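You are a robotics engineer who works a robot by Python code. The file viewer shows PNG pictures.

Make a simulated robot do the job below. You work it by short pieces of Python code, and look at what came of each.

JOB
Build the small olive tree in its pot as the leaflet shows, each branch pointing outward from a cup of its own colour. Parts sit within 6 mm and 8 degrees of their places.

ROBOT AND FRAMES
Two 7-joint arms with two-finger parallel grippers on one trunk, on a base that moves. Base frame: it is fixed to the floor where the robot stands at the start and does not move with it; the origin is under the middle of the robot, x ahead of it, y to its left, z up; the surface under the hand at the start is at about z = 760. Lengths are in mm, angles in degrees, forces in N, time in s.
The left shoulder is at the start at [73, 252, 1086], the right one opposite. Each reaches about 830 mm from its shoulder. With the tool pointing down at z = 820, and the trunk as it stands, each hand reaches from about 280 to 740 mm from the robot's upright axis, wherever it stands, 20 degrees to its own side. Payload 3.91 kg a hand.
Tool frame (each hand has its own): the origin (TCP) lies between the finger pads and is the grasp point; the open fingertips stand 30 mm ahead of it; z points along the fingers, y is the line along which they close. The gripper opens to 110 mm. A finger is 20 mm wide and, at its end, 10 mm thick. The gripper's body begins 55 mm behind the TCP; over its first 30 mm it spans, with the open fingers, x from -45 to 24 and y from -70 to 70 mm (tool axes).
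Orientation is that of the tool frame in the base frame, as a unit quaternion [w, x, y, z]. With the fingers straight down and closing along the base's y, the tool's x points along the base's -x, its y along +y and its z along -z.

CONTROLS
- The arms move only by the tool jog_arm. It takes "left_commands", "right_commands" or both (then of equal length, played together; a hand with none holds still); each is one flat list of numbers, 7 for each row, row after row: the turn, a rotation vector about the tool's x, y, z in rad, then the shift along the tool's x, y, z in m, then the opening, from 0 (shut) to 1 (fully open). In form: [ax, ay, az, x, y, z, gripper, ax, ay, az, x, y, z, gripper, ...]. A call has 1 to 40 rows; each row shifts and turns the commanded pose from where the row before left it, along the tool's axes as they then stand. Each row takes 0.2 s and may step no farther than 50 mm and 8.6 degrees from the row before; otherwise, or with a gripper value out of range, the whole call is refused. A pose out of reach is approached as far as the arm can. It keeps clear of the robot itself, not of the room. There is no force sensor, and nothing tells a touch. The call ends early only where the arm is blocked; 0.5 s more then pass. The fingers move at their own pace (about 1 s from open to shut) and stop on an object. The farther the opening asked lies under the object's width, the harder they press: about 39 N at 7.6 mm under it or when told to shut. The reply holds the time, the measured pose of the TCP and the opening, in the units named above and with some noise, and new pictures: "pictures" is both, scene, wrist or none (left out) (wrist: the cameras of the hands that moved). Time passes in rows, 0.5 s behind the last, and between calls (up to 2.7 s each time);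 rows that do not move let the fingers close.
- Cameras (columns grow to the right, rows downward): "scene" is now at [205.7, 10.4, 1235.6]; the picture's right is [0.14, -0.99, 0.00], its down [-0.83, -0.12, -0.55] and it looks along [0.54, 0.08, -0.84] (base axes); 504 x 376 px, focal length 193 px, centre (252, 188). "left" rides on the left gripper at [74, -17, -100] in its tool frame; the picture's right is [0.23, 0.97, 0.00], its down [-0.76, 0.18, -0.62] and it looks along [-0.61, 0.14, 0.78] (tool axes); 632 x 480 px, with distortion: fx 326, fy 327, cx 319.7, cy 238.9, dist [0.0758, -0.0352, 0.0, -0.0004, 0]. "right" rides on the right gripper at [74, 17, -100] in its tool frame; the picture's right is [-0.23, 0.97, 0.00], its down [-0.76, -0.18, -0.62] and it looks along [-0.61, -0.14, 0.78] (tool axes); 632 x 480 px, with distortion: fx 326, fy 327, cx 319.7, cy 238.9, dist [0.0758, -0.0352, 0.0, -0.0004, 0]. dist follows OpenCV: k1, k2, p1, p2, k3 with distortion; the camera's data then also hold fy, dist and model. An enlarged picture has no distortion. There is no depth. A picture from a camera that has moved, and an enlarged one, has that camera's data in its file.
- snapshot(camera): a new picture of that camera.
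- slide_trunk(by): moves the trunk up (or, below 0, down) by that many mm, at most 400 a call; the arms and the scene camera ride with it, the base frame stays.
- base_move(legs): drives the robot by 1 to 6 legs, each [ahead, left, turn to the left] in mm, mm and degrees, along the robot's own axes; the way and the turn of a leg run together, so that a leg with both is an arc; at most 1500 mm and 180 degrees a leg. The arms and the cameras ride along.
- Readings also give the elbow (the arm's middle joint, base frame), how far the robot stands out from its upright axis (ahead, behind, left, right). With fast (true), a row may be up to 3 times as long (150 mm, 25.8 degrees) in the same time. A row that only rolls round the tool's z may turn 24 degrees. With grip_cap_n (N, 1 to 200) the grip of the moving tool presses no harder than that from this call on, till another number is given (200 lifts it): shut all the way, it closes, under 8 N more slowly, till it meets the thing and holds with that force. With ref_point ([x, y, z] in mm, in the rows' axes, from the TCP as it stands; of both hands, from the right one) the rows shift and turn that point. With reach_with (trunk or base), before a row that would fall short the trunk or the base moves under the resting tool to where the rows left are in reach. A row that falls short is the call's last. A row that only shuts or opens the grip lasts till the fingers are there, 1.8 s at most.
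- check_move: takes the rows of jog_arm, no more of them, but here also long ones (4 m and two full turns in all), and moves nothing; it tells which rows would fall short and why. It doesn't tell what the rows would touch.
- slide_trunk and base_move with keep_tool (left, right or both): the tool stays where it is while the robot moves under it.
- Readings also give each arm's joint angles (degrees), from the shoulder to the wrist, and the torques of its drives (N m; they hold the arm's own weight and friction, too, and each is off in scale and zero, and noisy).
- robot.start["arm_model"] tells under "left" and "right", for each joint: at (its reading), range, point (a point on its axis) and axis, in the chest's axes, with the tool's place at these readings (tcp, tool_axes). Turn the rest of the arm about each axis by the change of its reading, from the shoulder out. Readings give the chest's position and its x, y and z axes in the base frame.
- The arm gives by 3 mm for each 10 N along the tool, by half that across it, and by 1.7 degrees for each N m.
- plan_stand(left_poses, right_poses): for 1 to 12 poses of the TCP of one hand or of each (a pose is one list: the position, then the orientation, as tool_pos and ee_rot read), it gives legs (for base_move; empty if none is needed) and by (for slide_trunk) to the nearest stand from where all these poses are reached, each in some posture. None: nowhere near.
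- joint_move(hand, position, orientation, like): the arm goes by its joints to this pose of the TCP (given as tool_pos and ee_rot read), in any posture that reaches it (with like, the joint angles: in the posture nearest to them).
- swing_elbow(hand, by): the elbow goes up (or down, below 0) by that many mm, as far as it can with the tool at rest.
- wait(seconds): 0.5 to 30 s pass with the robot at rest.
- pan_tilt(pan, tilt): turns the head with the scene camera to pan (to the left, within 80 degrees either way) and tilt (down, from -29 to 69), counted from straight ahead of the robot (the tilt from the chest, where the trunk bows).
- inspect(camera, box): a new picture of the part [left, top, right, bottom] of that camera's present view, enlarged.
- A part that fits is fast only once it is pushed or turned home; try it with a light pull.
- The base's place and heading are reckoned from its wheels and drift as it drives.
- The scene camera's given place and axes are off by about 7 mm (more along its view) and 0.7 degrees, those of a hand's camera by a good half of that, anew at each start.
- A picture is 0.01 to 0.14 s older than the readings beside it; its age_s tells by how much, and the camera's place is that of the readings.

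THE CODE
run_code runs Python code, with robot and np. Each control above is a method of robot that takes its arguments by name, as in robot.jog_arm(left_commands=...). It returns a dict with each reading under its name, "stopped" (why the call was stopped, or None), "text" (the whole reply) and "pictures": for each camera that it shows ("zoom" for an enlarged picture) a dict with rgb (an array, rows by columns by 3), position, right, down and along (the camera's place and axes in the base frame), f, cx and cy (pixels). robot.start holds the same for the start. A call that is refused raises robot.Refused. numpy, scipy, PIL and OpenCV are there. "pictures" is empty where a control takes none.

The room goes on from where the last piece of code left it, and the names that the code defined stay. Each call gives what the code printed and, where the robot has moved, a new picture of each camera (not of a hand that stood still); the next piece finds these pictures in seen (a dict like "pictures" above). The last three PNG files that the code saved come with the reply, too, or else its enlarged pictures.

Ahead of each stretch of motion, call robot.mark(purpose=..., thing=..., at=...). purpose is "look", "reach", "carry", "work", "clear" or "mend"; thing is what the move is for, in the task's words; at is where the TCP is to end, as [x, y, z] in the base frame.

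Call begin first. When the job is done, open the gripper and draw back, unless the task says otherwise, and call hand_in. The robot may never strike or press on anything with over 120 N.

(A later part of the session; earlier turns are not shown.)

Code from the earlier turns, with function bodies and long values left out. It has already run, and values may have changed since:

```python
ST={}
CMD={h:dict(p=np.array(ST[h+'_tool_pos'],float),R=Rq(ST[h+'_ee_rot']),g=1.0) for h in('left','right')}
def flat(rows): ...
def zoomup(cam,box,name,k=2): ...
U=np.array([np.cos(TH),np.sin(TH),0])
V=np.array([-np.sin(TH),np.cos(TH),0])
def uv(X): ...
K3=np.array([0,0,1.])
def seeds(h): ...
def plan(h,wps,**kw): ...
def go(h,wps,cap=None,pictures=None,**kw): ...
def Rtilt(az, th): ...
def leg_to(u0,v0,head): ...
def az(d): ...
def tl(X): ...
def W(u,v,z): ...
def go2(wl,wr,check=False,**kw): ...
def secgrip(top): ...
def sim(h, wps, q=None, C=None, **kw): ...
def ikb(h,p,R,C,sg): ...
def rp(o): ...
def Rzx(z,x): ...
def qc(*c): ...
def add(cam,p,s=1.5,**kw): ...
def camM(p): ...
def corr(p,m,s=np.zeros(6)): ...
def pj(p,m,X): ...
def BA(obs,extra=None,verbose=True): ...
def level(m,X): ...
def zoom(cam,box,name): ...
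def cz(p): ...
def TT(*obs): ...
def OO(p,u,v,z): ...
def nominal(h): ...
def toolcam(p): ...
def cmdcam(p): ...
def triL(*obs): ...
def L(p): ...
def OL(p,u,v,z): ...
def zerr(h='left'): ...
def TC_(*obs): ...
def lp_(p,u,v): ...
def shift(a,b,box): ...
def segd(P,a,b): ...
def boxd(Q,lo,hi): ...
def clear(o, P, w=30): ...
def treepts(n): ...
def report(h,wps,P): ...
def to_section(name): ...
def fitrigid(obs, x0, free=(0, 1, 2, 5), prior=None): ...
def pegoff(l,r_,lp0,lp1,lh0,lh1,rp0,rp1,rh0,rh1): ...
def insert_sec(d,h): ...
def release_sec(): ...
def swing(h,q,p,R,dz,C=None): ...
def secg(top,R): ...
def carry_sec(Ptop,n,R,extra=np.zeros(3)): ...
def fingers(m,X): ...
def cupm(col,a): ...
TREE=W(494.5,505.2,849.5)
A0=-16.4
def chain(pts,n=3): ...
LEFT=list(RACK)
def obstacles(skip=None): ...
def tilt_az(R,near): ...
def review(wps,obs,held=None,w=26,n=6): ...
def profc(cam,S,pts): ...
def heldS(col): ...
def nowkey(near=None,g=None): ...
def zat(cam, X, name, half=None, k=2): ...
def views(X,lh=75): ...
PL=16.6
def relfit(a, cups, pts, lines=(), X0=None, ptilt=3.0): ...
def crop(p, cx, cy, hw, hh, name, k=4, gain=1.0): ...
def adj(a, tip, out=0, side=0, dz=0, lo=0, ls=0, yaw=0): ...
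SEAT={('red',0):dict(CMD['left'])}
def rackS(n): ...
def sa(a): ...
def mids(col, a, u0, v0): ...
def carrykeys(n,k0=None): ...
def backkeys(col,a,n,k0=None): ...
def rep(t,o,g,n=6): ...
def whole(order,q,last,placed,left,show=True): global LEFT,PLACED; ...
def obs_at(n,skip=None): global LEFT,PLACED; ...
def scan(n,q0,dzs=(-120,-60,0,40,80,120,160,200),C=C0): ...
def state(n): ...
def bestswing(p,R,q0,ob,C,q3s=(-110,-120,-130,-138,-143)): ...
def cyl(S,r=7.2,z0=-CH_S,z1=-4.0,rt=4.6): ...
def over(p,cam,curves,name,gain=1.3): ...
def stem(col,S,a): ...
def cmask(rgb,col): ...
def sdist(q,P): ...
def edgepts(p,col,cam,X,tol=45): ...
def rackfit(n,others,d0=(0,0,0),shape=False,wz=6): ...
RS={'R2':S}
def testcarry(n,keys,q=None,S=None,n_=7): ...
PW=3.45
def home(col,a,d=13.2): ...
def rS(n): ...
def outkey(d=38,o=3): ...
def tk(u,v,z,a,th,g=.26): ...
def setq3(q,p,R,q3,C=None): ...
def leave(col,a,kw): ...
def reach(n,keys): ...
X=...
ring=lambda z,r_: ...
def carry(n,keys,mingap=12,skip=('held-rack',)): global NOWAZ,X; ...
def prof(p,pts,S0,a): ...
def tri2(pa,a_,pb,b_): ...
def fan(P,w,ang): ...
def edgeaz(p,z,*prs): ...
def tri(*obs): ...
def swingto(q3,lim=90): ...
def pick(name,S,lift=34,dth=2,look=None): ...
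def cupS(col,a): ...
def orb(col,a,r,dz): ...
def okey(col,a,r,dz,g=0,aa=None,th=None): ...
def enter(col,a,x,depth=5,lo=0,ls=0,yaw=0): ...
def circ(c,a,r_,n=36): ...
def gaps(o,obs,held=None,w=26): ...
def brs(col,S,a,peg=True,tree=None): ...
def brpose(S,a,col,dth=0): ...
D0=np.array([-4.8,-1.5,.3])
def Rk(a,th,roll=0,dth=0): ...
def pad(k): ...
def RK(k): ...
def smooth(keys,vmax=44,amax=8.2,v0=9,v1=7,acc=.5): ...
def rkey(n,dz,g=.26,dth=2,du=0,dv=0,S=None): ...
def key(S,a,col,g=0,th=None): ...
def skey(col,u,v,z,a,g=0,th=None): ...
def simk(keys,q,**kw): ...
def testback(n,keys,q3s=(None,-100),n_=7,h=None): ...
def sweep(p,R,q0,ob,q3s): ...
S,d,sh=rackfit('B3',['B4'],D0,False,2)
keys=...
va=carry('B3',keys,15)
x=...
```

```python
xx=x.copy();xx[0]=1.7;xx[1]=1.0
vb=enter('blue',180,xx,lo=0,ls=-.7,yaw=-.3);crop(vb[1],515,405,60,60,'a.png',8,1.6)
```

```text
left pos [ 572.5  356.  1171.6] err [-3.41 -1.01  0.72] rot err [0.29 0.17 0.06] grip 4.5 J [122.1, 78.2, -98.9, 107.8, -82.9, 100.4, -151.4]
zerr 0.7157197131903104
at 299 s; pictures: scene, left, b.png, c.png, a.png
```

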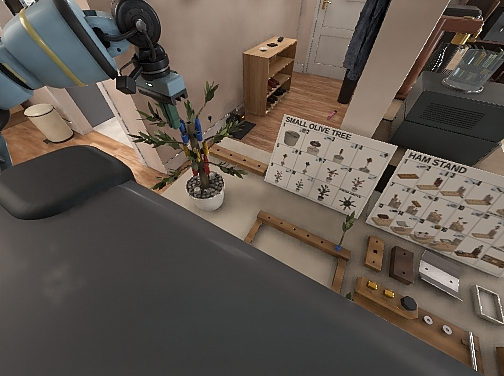

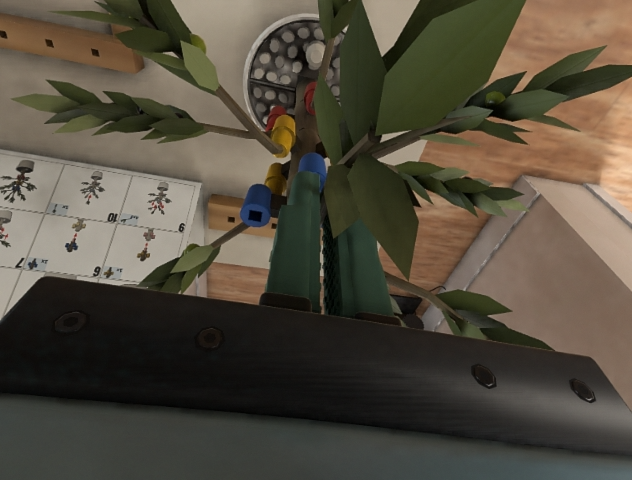

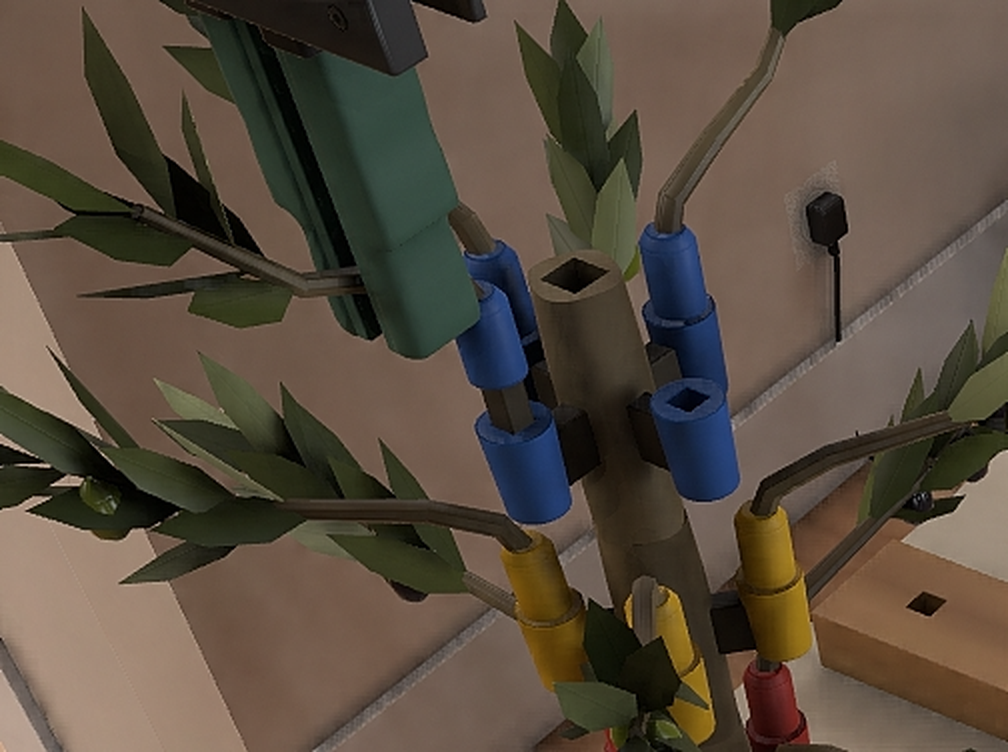

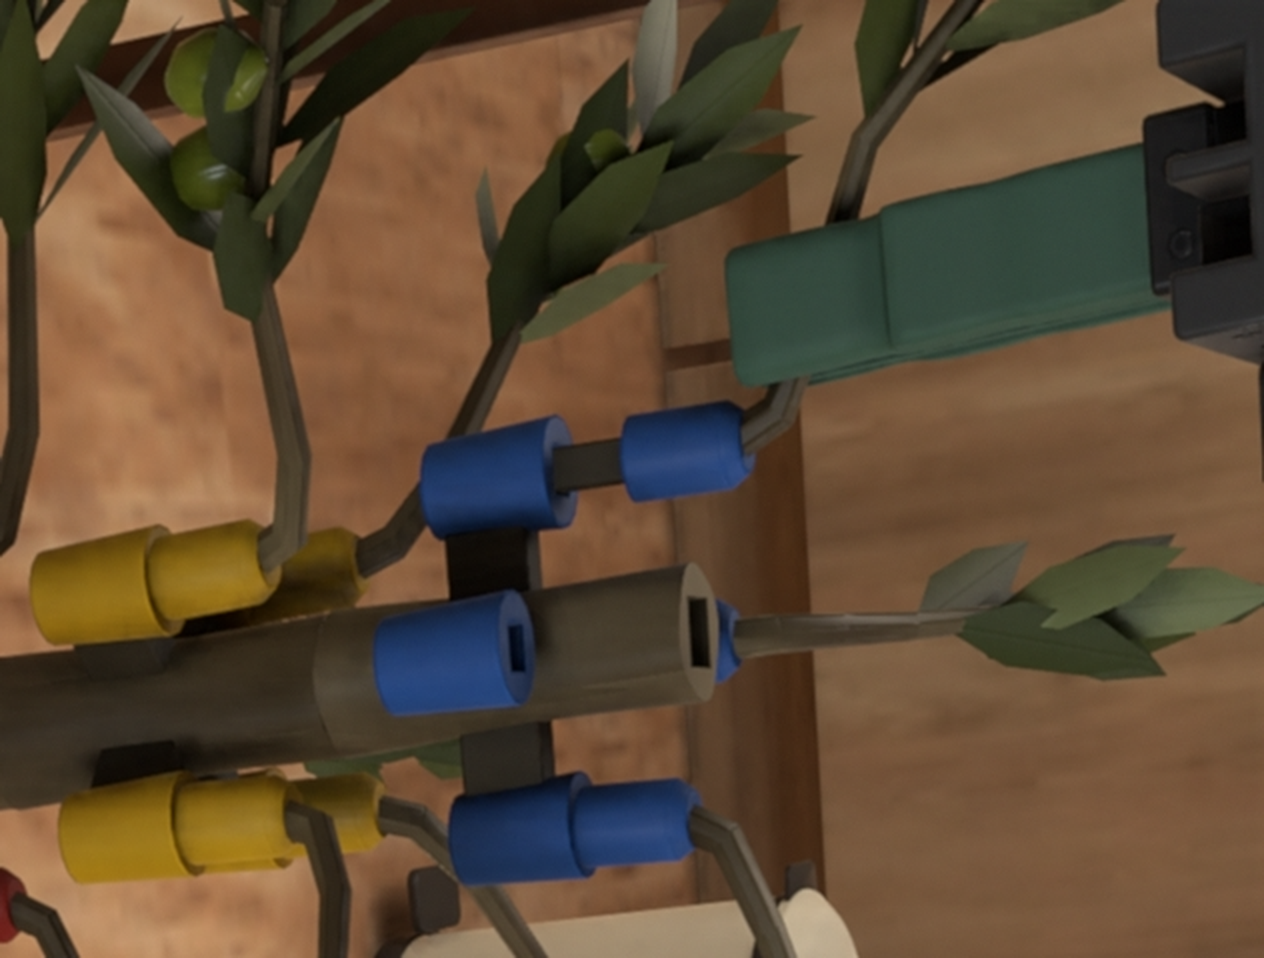

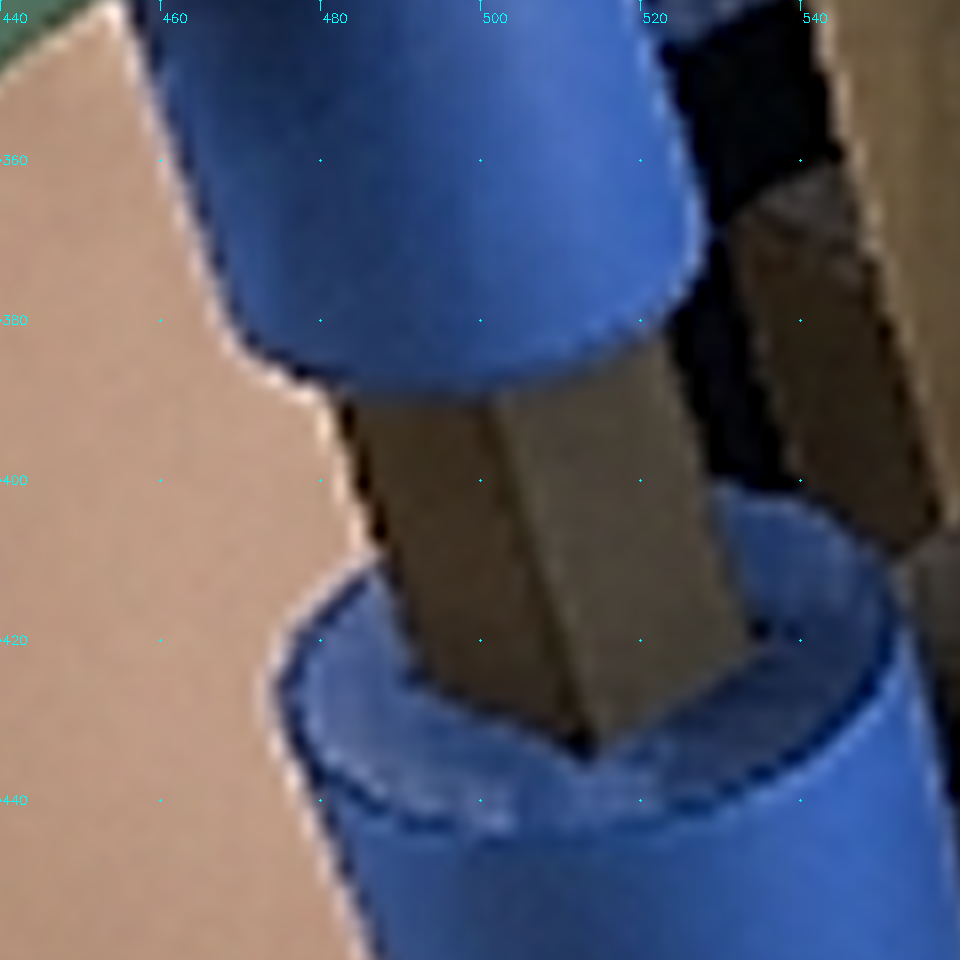

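```python
c=CMD['left'];z0=zerr();p0=c['p']+U*0.8
go('left',[dict(p=p0-K3*5,step=5.3),dict(p=p0-K3*10,step=5),dict(p=p0-K3*13.3,step=3.9)]);print('zerr',z0,zerr());SEAT[('blue',180)]=dict(CMD['left'])
vc=zat('scene',X+K3*12,'b.png'),zat('right',X+K3*12,'c.png')
kw=outkey(38,0)
kb=[kw,tk(462,440,1215,-150,3),tk(490,330,1205,-105,3),tk(530,150,1120,-45,3),tk(549,5,1000,-8,4),rkey('B4',50,S=rS('B4'))]
testback('B4',kb,(None,-90,-115))
```

```text
left pos [ 574.8  355.6 1159.2] err [-1.88 -1.17  1.62] rot err [0.3  0.29 0.08] grip 4.5 J [120.6, 78.5, -99.4, 108.1, -83.8, 98.6, -151.4]
zerr 0.7157197131903104 1.6157197131904013
back 27 end [  88  -17 -117   35  -71   71   52] elb [ 370  187 1188] mg 5.9 ik 0.0 fing-placed:18@0 fing-rack:23@26 body-placed:44@0 fing-trunk:45@0 body-rack:54@26 cam-placed:70@0 cam-rack:77@26
  grip 1 end [  78  -23 -118   13  -73   71   41] elb [ 338  157 1139] mg 0.0 ik 31.9 cam-leaflet:107@3 upper-placed:124@0 fore-placed:131@3 elbow-placed:131@0 fing-leaflet:150@3 body-sprig:153@3 fore-sprig:155@2
back 27 end [  85  -16 -109   35  -80   74   52] elb [ 369  192 1178] mg 6.9 ik 0.0 fing-placed:18@0 fing-rack:23@26 body-placed:44@0 fing-trunk:45@0 body-rack:54@26 elbow-placed:67@16 upper-placed:68@16
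  grip 1 end [  76  -23 -110   13  -81   72   41] elb [ 337  155 1138] mg 0.0 ik 28.9 cam-leaflet:107@3 fore-placed:122@0 upper-placed:123@0 elbow-placed:127@0 fing-leaflet:150@3 fore-sprig:153@2 body-sprig:153@3
back 27 end [  92  -20 -131   35  -56   67   49] elb [ 369  178 1204] mg 3.4 ik 0.0 fing-placed:18@0 fing-rack:23@26 body-placed:44@0 fing-trunk:45@0 body-rack:54@26 cam-placed:70@0 cam-rack:77@26
  grip 1 end [  79  -23 -131   14  -59   70   40] elb [ 341  160 1141] mg 0.0 ik 38.5 cam-leaflet:107@3 fore-placed:133@3 upper-placed:137@3 elbow-placed:140@3 fing-leaflet:150@3 body-sprig:153@3 fore-sprig:163@2
at 300 s; pictures: scene, left, b.png, c.png
```

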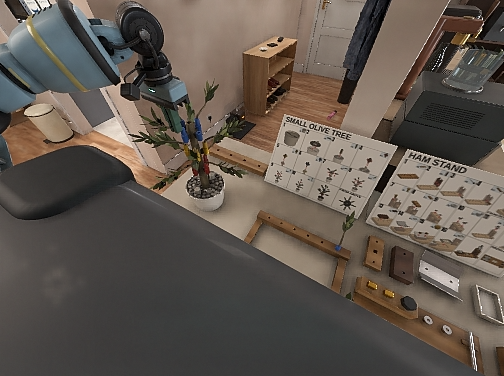

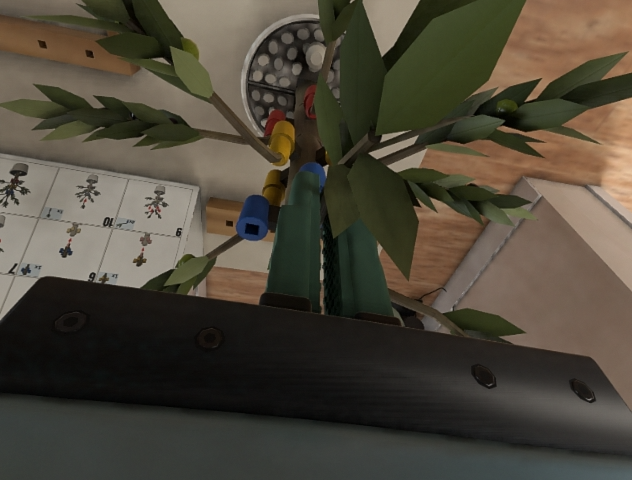

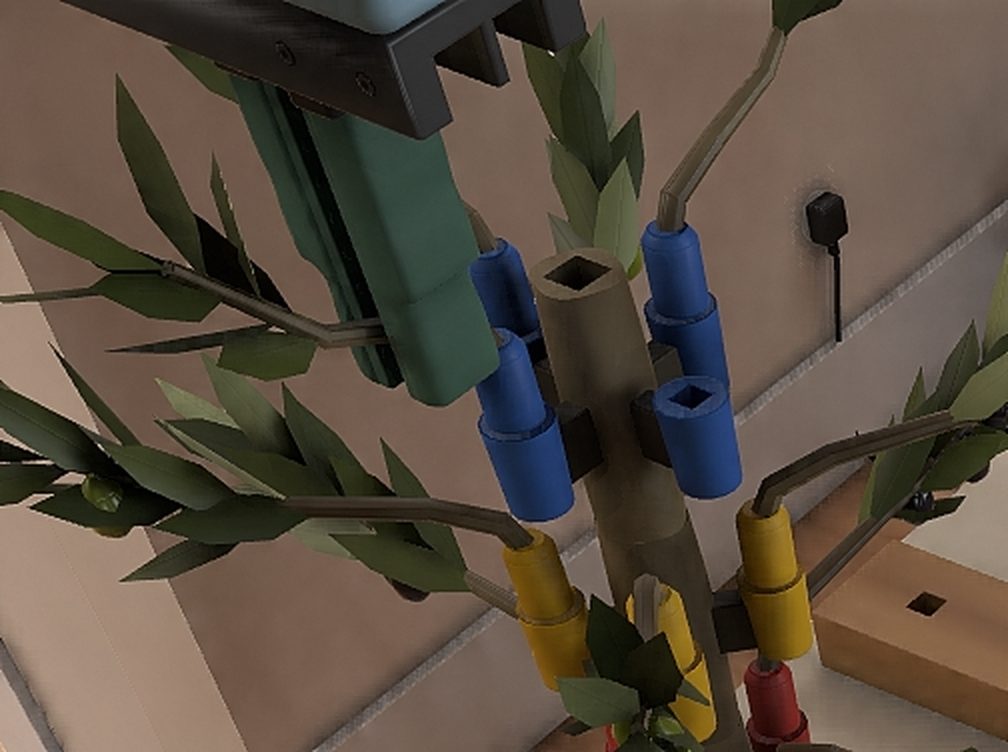

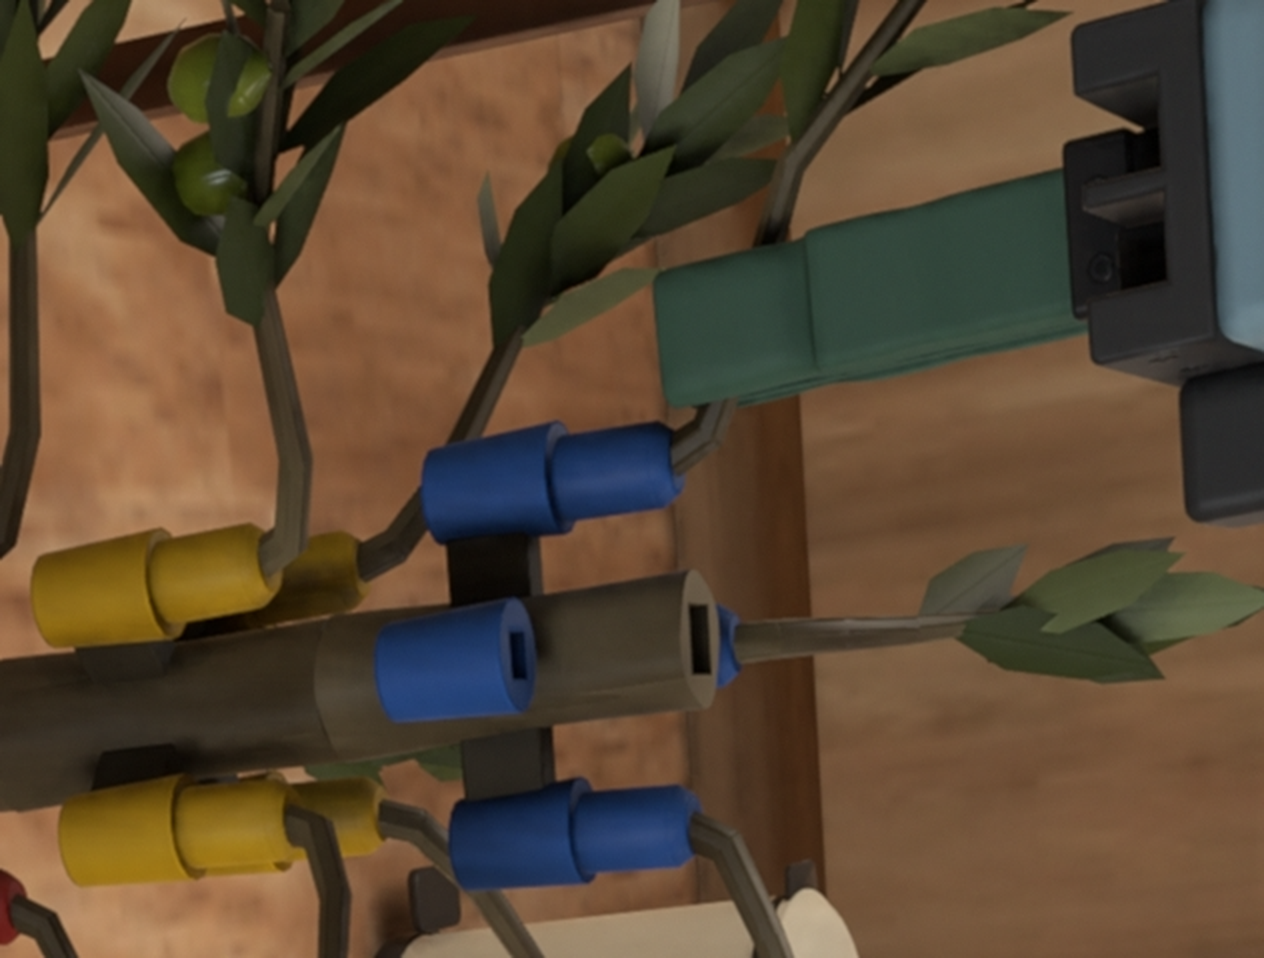

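```python
for ROLL in (0,-8,-14,-20):
    print('ROLL',ROLL)
    kb=[kw,tk(462,440,1212,-150,3),tk(490,330,1200,-105,3),tk(530,150,1120,-45,3),(W(549,5,1000),A0-8,3,.26,ROLL*.85,1),rkey('B4',50,S=rS('B4'))]
    testback('B4',kb,(None,),4)
    print(robot.check_move(left_commands=flat(plan('left',smooth([nowkey()]+kb+[rkey('B4',0,S=rS('B4'))],v0=14,v1=25))[0]))['text'][:400])
    k0=rkey('B4',34,0,S=rS('B4'))
    q=setq3([85,-10,-110,45,-80,70,52],k0[0],RK(k0),-110)
    keys=[k0,rkey('B4',120,0,dth=1,du=-2,dv=5,S=rS('B4')),skey('blue',522,120,1070,-20),skey('blue',506,300,1163,-62),skey('blue',496,420,1166,-86),okey('blue',270,29,31)]
    testcarry('B4',keys,q,n_=5)
ROLL=0
```

```text
ROLL 0
back 28 end [  88  -17 -117   35  -71   71   52] elb [ 370  188 1188] mg 5.9 ik 0.0 fing-placed:18@0 fing-rack:23@27 body-placed:44@0 fing-trunk:45@0
  grip 1 end [  78  -23 -118   13  -73   71   41] elb [ 338  157 1139] mg 0.0 ik 31.8 cam-leaflet:107@3 upper-placed:124@0 fore-placed:131@3 elbow-placed:131@0
left hand would fall short: row 28 (row 28: the arm would meet the robot's body; short by 31.0 mm and 0.0 degrees; the last pose is in reach with the trunk moved by -100.0 mm; with reach_with the robot looks for a place from which the rows are in reach)
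carry 20 end [119  64 -96  99 -82 103 -56] elb [ 233  598 1315] mg 6.7 ik 0.0 held-trunk:37@16 held-placed:61@16 fing-placed:73@16 elbow-placed:78@9 upper-placed:78@9
 last 3 end [119  64 -96  99 -82 103 -56] elb [ 233  598 1315] mg 12.1 ik 0.0 held-trunk:3@2 held-placed:27@2 fing-trunk:40@2 fing-placed:47@2
 seat 3 end [116  65 -97 100 -83  99 -56] elb [ 231  602 1305] mg 13.4 ik 0.0 fing-trunk:21@2 body-placed:31@2 fing-placed:33@2 fore-placed:58@2 body-trunk:84@2
ROLL -8
back 28 end [  89  -10 -114   45  -71   65   50] elb [ 383  223 1192] mg 12.4 ik 0.0 fing-placed:18@0 fing-rack:22@27 body-placed:44@0 fing-trunk:45@0
  grip 1 end [  81  -15 -115   33  -71   63   43] elb [ 364  199 1154] mg 8.1 ik 0.0 upper-placed:94@0 elbow-placed:97@0 fore-placed:101@3 cam-leaflet:105@3
every row is in reach
carry 20 end [118  60 -97  92 -78 108 -61] elb [ 253  585 1319] mg 6.9 ik 0.0 held-trunk:38@16 held-placed:61@16 elbow-placed:70@8 upper-placed:71@9 fing-placed:73@16
 last 3 end [118  60 -97  92 -78 108 -61] elb [ 253  585 1319] mg 6.9 ik 0.0 held-trunk:3@2 held-placed:27@2 body-placed:39@2 fing-trunk:40@2
 seat 3 end [115  61 -98  94 -80 104 -61] elb [ 251  589 1308] mg 8.2 ik 0.0 fing-trunk:20@2 body-placed:27@2 fing-placed:34@2 fore-placed:59@2 elbow-placed:83@2
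ROLL -14
back 28 end [  88   -6 -112   49  -70   60   46] elb [ 388  246 1189] mg 12.4 ik 0.0 fing-placed:18@0 fing-rack:22@27 body-placed:44@0 fing-trunk:45@0
  grip 1 end [  82  -10 -113   39  -71   59   40] elb [ 373  225 1153] mg 12.8 ik 0.0 upper-placed:74@0 elbow-placed:75@0 fore-placed:80@3 cam-leaflet:102@3
every row is in reach
carry 20 end [117  57 -97  87 -77 112 -65] elb [ 267  575 1321] mg 3.0 ik 0.0 held-trunk:38@16 held-placed:61@16 elbow-placed:62@8 upper-placed:63@8 fing-placed:72@16
 last 3 end [117  57 -97  87 -77 112 -65] elb [ 267  575 1321] mg 3.0 ik 0.0 held-trunk:3@2 held-placed:27@2 body-placed:35@2 fing-trunk:39@2
 seat 3 end [115  58 -98  89 -78 108 -64] elb [ 266  578 1309] mg 4.2 ik 0.0 fing-trunk:20@2 body-placed:27@2 fing-placed:34@2 fore-placed:59@2 elbow-placed:70@2
ROLL -20
back 28 end [  87   -3 -110   52  -69   57   42] elb [ 391  266 1183] mg 12.4 ik 0.0 fing-placed:18@0 fing-rack:22@27 body-placed:44@0 fing-trunk:45@0
  grip 1 end [  81   -6 -110   42  -69   55   36] elb [ 377  245 1149] mg 16.5 ik 0.0 elbow-placed:54@0 upper-placed:55@0 fore-placed:60@3 cam-leaflet:99@3
every row is in reach
carry 20 end [ 118   54 -101   83  -74  115  -69] elb [ 280  562 1326] mg 0.0 ik 1.2 held-trunk:38@16 elbow-placed:54@0 upper-placed:54@0 held-placed:61@16 fing-placed:72@16
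 last 3 end [ 118   54 -101   83  -74  115  -69] elb [ 280  562 1326] mg 0.0 ik 1.2 held-trunk:3@2 held-placed:27@2 body-placed:35@2 fing-trunk:39@2
 seat 3 end [ 115   55 -101   84  -75  112  -68] elb [ 279  566 1315] mg 1.1 ik 0.0 fing-trunk:19@2 body-placed:27@2 fing-placed:34@2 fore-placed:60@2 elbow-placed:61@2
at 300 s; pictures: scene
```

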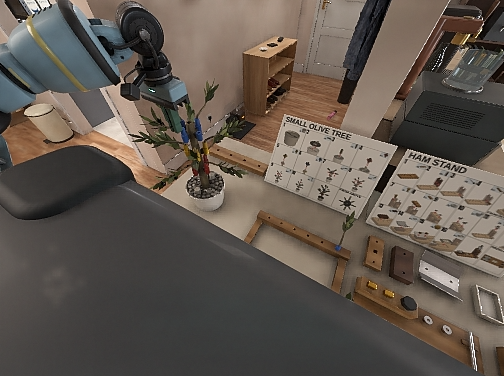

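```python
ROLL=-10
kb=[kw,tk(462,440,1212,-150,3),tk(490,330,1200,-105,3),tk(530,150,1120,-45,3),(W(549,5,1000),A0-8,3,.26,ROLL*.85,1),rkey('B4',50,S=rS('B4'))]
testback('B4',kb,(None,-85),7)
leave('blue',180,kw)
zat('scene',TREE+K3*290,'b.png',60)
```

```text
back 28 end [  89   -9 -114   46  -71   63   49] elb [ 385  231 1191] mg 12.4 ik 0.0 fing-placed:18@0 fing-rack:22@27 body-placed:44@0 fing-trunk:45@0 body-rack:54@27 cam-placed:69@0 cam-rack:77@27
  grip 1 end [  82  -13 -115   35  -71   62   43] elb [ 368  208 1154] mg 9.8 ik 0.0 upper-placed:87@0 elbow-placed:89@0 fore-placed:93@3 cam-leaflet:104@3 fing-leaflet:148@3 body-sprig:153@3 body-leaflet:160@3
back 28 end [  84   -7 -101   46  -84   69   50] elb [ 381  239 1169] mg 8.4 ik 0.0 fing-placed:18@0 fing-rack:22@27 body-placed:44@0 fing-trunk:45@0 elbow-placed:49@16 upper-placed:49@16 body-rack:54@27
  grip 1 end [  78  -12 -102   35  -85   66   44] elb [ 364  213 1139] mg 11.0 ik 0.0 fore-placed:80@1 elbow-placed:84@0 upper-placed:84@0 cam-leaflet:104@3 fing-leaflet:148@3 body-sprig:153@3 body-leaflet:160@3
left pos [ 571.4  354.6 1195.9] err [-3.24 -2.37  0.37] rot err [ 0.37 -0.07 -0.06] grip 26.2 J [123.1, 77.3, -96.1, 106.4, -81.2, 103.5, -151.3]
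at 302 s; pictures: scene, left, b.png
```

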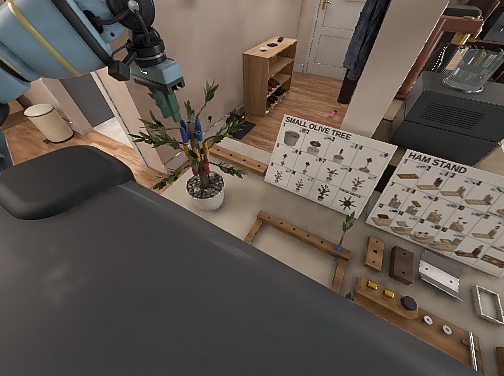

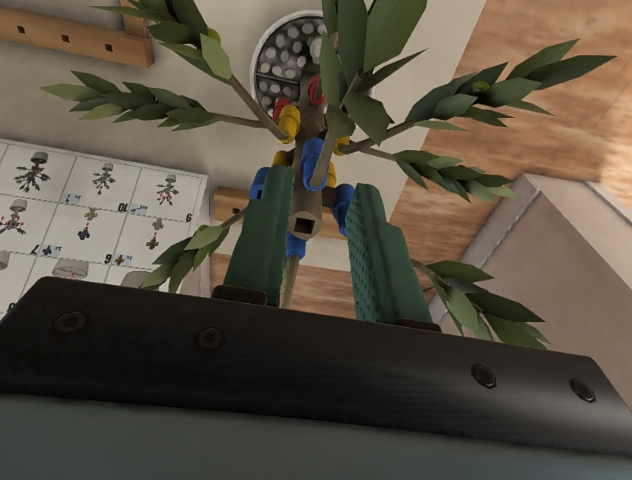

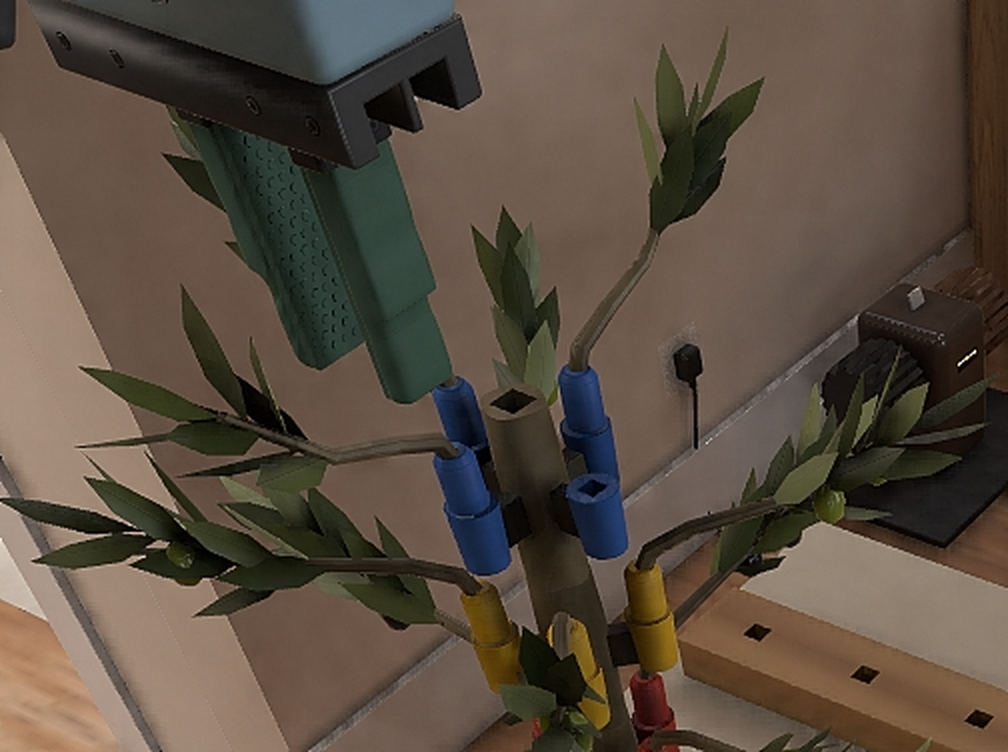

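```python
reach('B4',kb);NOWAZ=A0
S,d,sh=rackfit('B4',[],D0,False,4);print(uv(S))
o2=simk([rkey('B4',50,S=rS('B4')),rkey('B4',0,S=S)],ST['left_joint angles']);rep('  grip',o2,gaps(o2,obstacles('B4'),None,28),7)
print(robot.check_move(left_commands=flat(plan('left',[dict(p=rkey('B4',0,S=S)[0],step=10)])[0]))['text'])
```

```text
left pos [ 517.8 -181.6  890.9] err [-3.61 -1.32 -0.26] rot err [0.24 0.47 0.08] grip 28.5 J [86.3, -8.9, -109.9, 45.8, -74.8, 65.1, 49.3]
elbow [ 382.02  233.18 1185.8 ] chest [60.8, 46.7, 1260.4]
B4 offset [-2.53  0.87  0.06] shape [  7.  -20.5  -3.8   4.9] others [] inliers 0.52
[529.77 -21.33 807.06]
  grip 4 end [  80  -13 -111   33  -75   63   42] elb [ 364  208 1149] mg 9.7 ik 0.0 upper-placed:86@0 elbow-placed:87@0 fore-placed:90@2 cam-leaflet:102@3 fing-leaflet:146@3 body-sprig:155@3 body-leaflet:158@3
every row is in reach
at 308 s; pictures: scene, left, a.png
```

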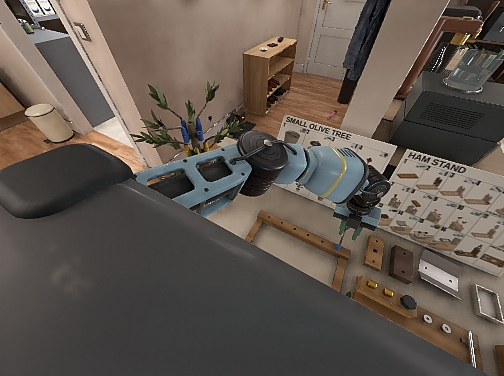

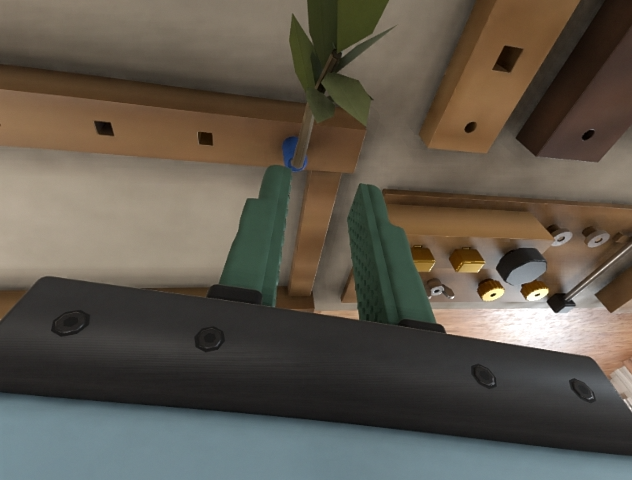

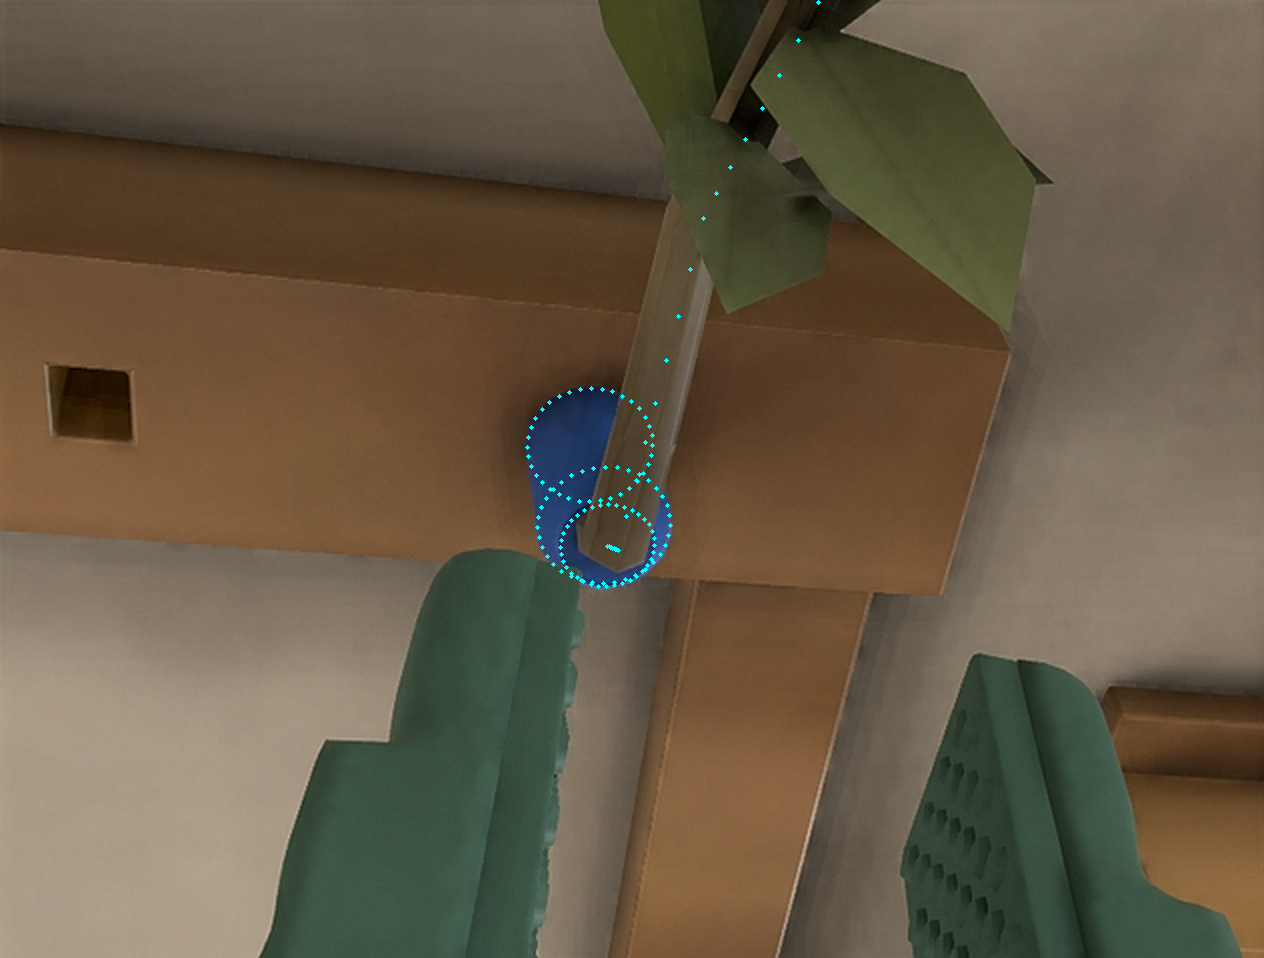

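```python
S=S-U*.7-V*.6;RS['B4']=S
gp,gR=brpose(S,A0,'blue',2);zt=gR.apply([0,0,1])
go('left',[dict(p=gp-zt*24,R=gR,step=13.5),dict(p=gp,step=8.1,g=.2),dict(g=0)])
za=zoomup('left',[250,90,410,250],'a.png')
if 3.5<ST['left_gripper']<6 if 'left_gripper' in ST else True:
    robot.mark(purpose='carry',thing='blue branch',at=list(map(float,brpose(cupS('blue',270),A0+270,'blue')[0])))
    go('left',[dict(p=gp+K3*6,step=3),dict(p=gp+K3*34,step=9.5)]);LEFT.remove('B4')
zl=zoomup('left',[250,90,410,250],'b.png');zs=zat('scene',S+K3*10,'c.png');print([k for k in ST])
```

```text
left pos [ 520.9 -178.5  840. ] err [-2.53  0.55 -0.93] rot err [0.31 0.23 0.09] grip 4.7 J [79.4, -13.4, -110.6, 33.4, -75.5, 63.4, 42.1]
left pos [ 520.9 -179.6  874.3] err [-2.53 -0.55 -0.63] rot err [ 0.4   0.09 -0.02] grip 4.7 J [84.1, -10.1, -110.0, 42.0, -75.5, 64.6, 47.1]
['stopped', 't', 'left_tool_pos', 'left_ee_rot', 'left_grip_width', 'left_joint angles', 'left_joint torques', 'left_elbow', 'right_tool_pos', 'right_ee_rot', 'right_grip_width', 'right_joint angles', 'right_joint torques', 'right_elbow', 'trunk travel left (down, up)', 'robot x, y, heading', 'stands out', 'chest position', 'chest axes', 'head pan, tilt', 'arm_model', "right joints allow a turn about the tool's z of", "left joints allow a turn about the tool's z of"]
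at 311 s; pictures: scene, left, a.png, b.png, c.png
```

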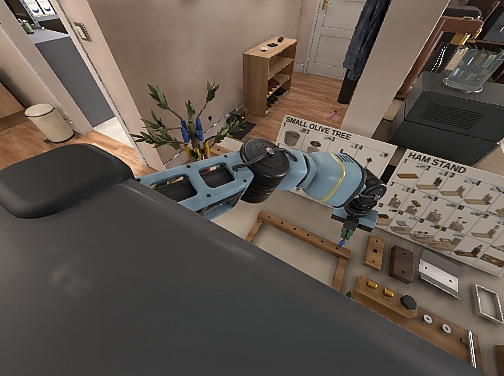

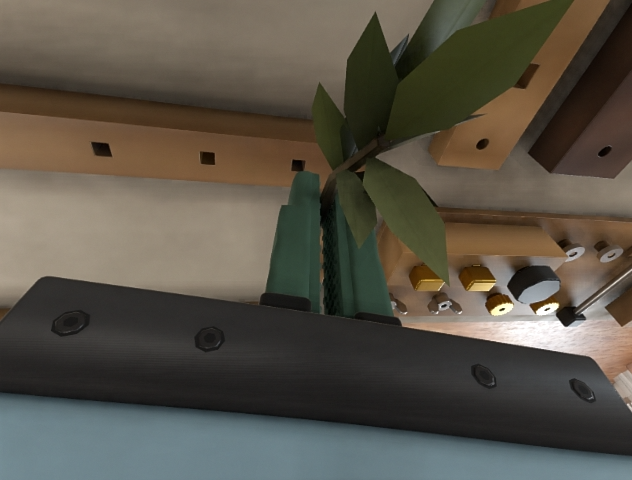

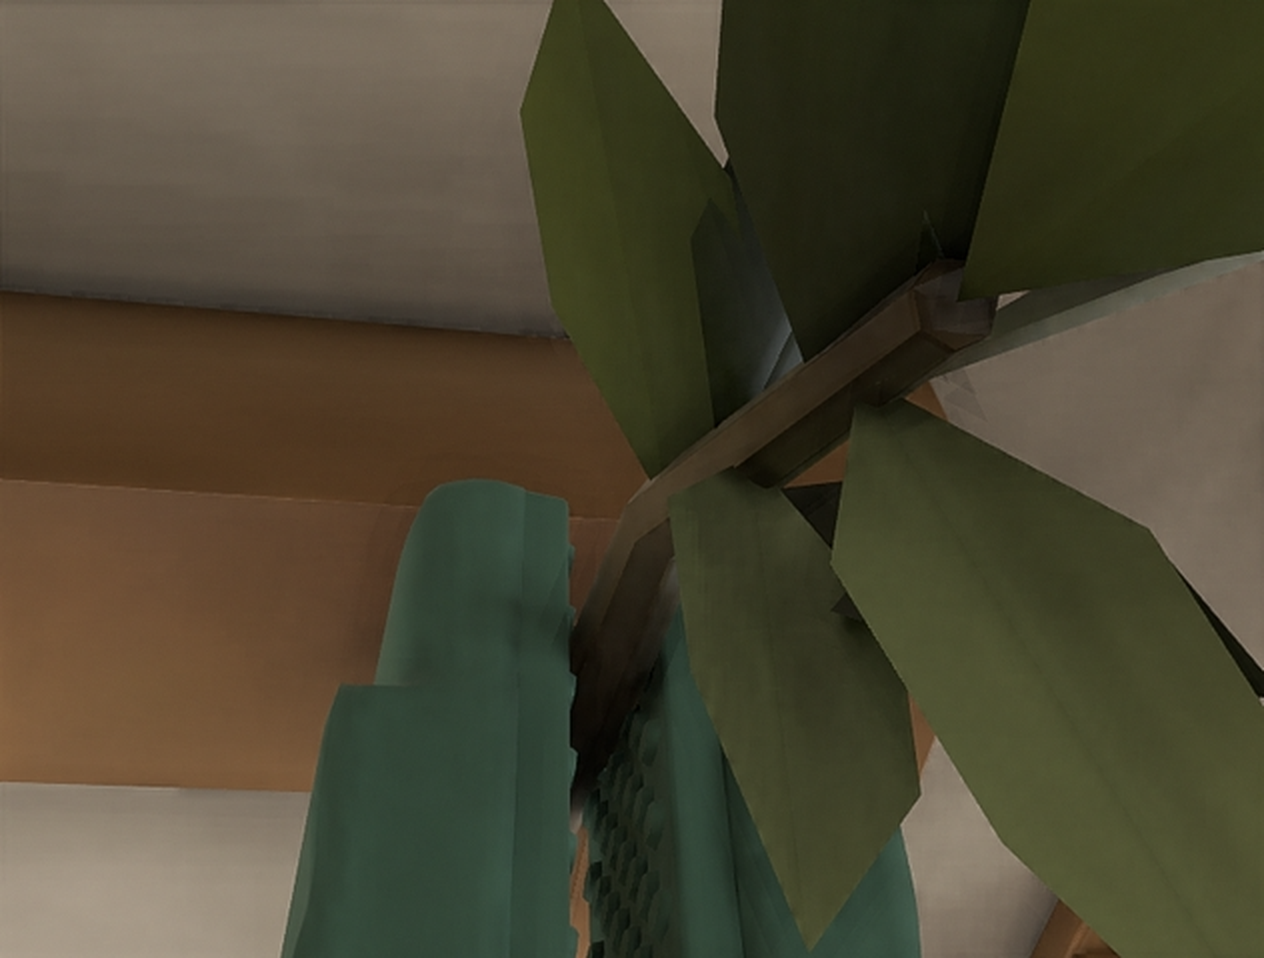

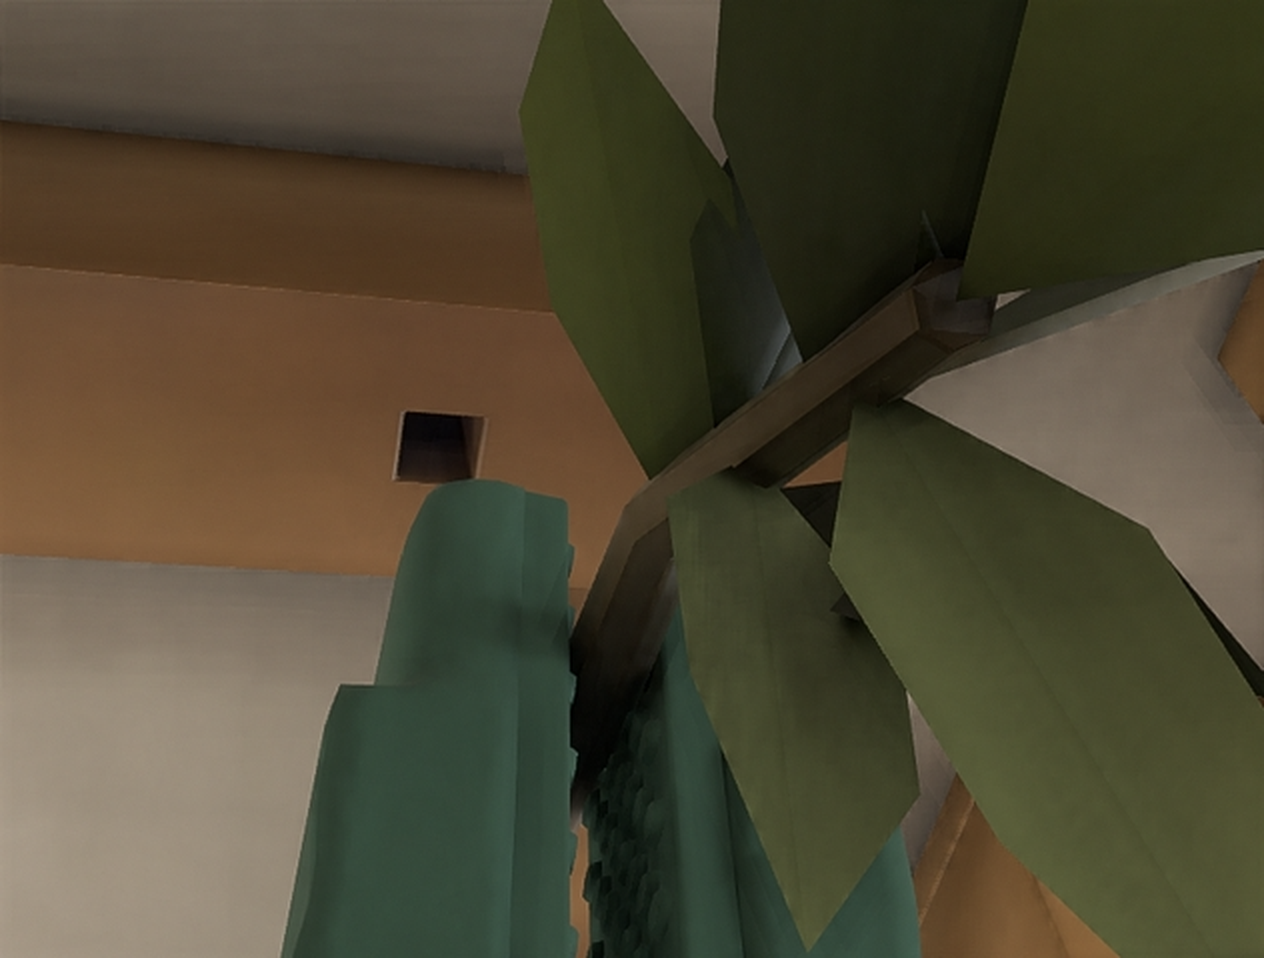

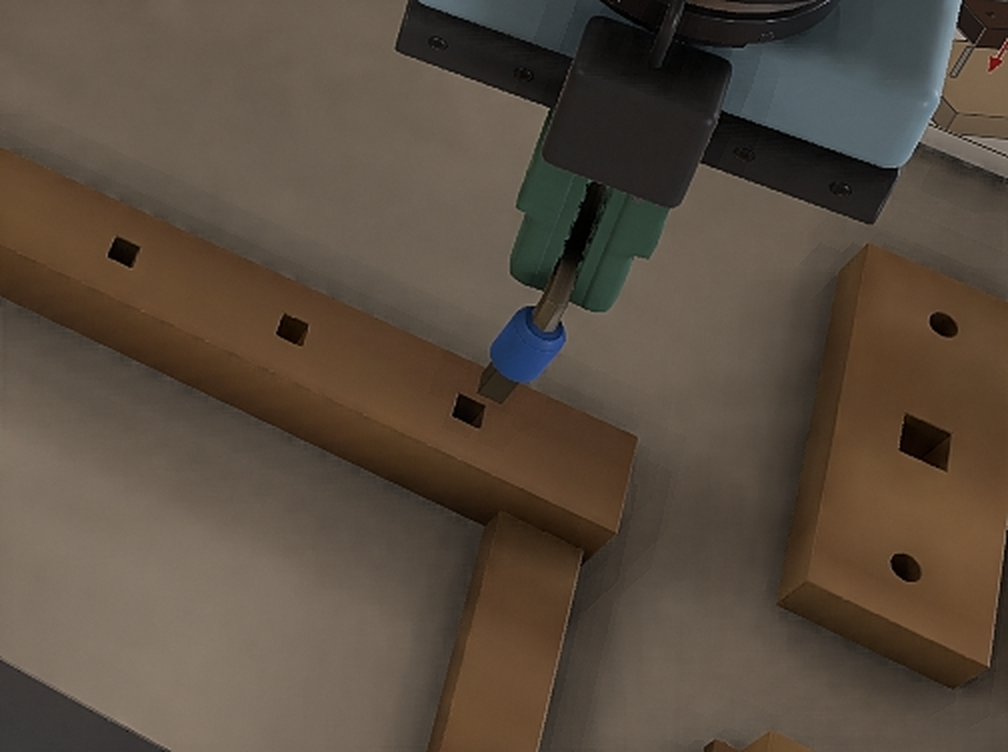

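```python
keys=[rkey('B4',34,0,S=S),rkey('B4',120,0,dth=1,du=-2,dv=5,S=S),skey('blue',522,120,1070,-20),skey('blue',506,300,1160,-62),skey('blue',496,420,1164,-86),okey('blue',270,29,31)]
print(np.linalg.norm(keys[0][0]-CMD['left']['p']),(RK(keys[0])*CMD['left']['R'].inv()).magnitude())
va=carry('B4',keys,15)
```

```text
0.0 3.295974604355933e-17
c 20 end [117  59 -97  90 -78 109 -62] elb [ 257  582 1321] mg 5.8 ik 0.0 held-trunk:37@16 held-placed:60@14 elbow-placed:68@8 upper-placed:69@8 fing-placed:72@16 body-placed:76@16 fing-trunk:78@16 fore-placed:85@16
every row is in reach
left pos [ 607.8  290.5 1190.6] err [-1.85 -0.18  0.73] rot err [0.08 0.15 0.32] grip 4.7 J [118.9, 58.9, -98.8, 90.8, -76.9, 108.8, -61.8]
at 315 s; pictures: scene, left, a.png, b.png, c.png
```

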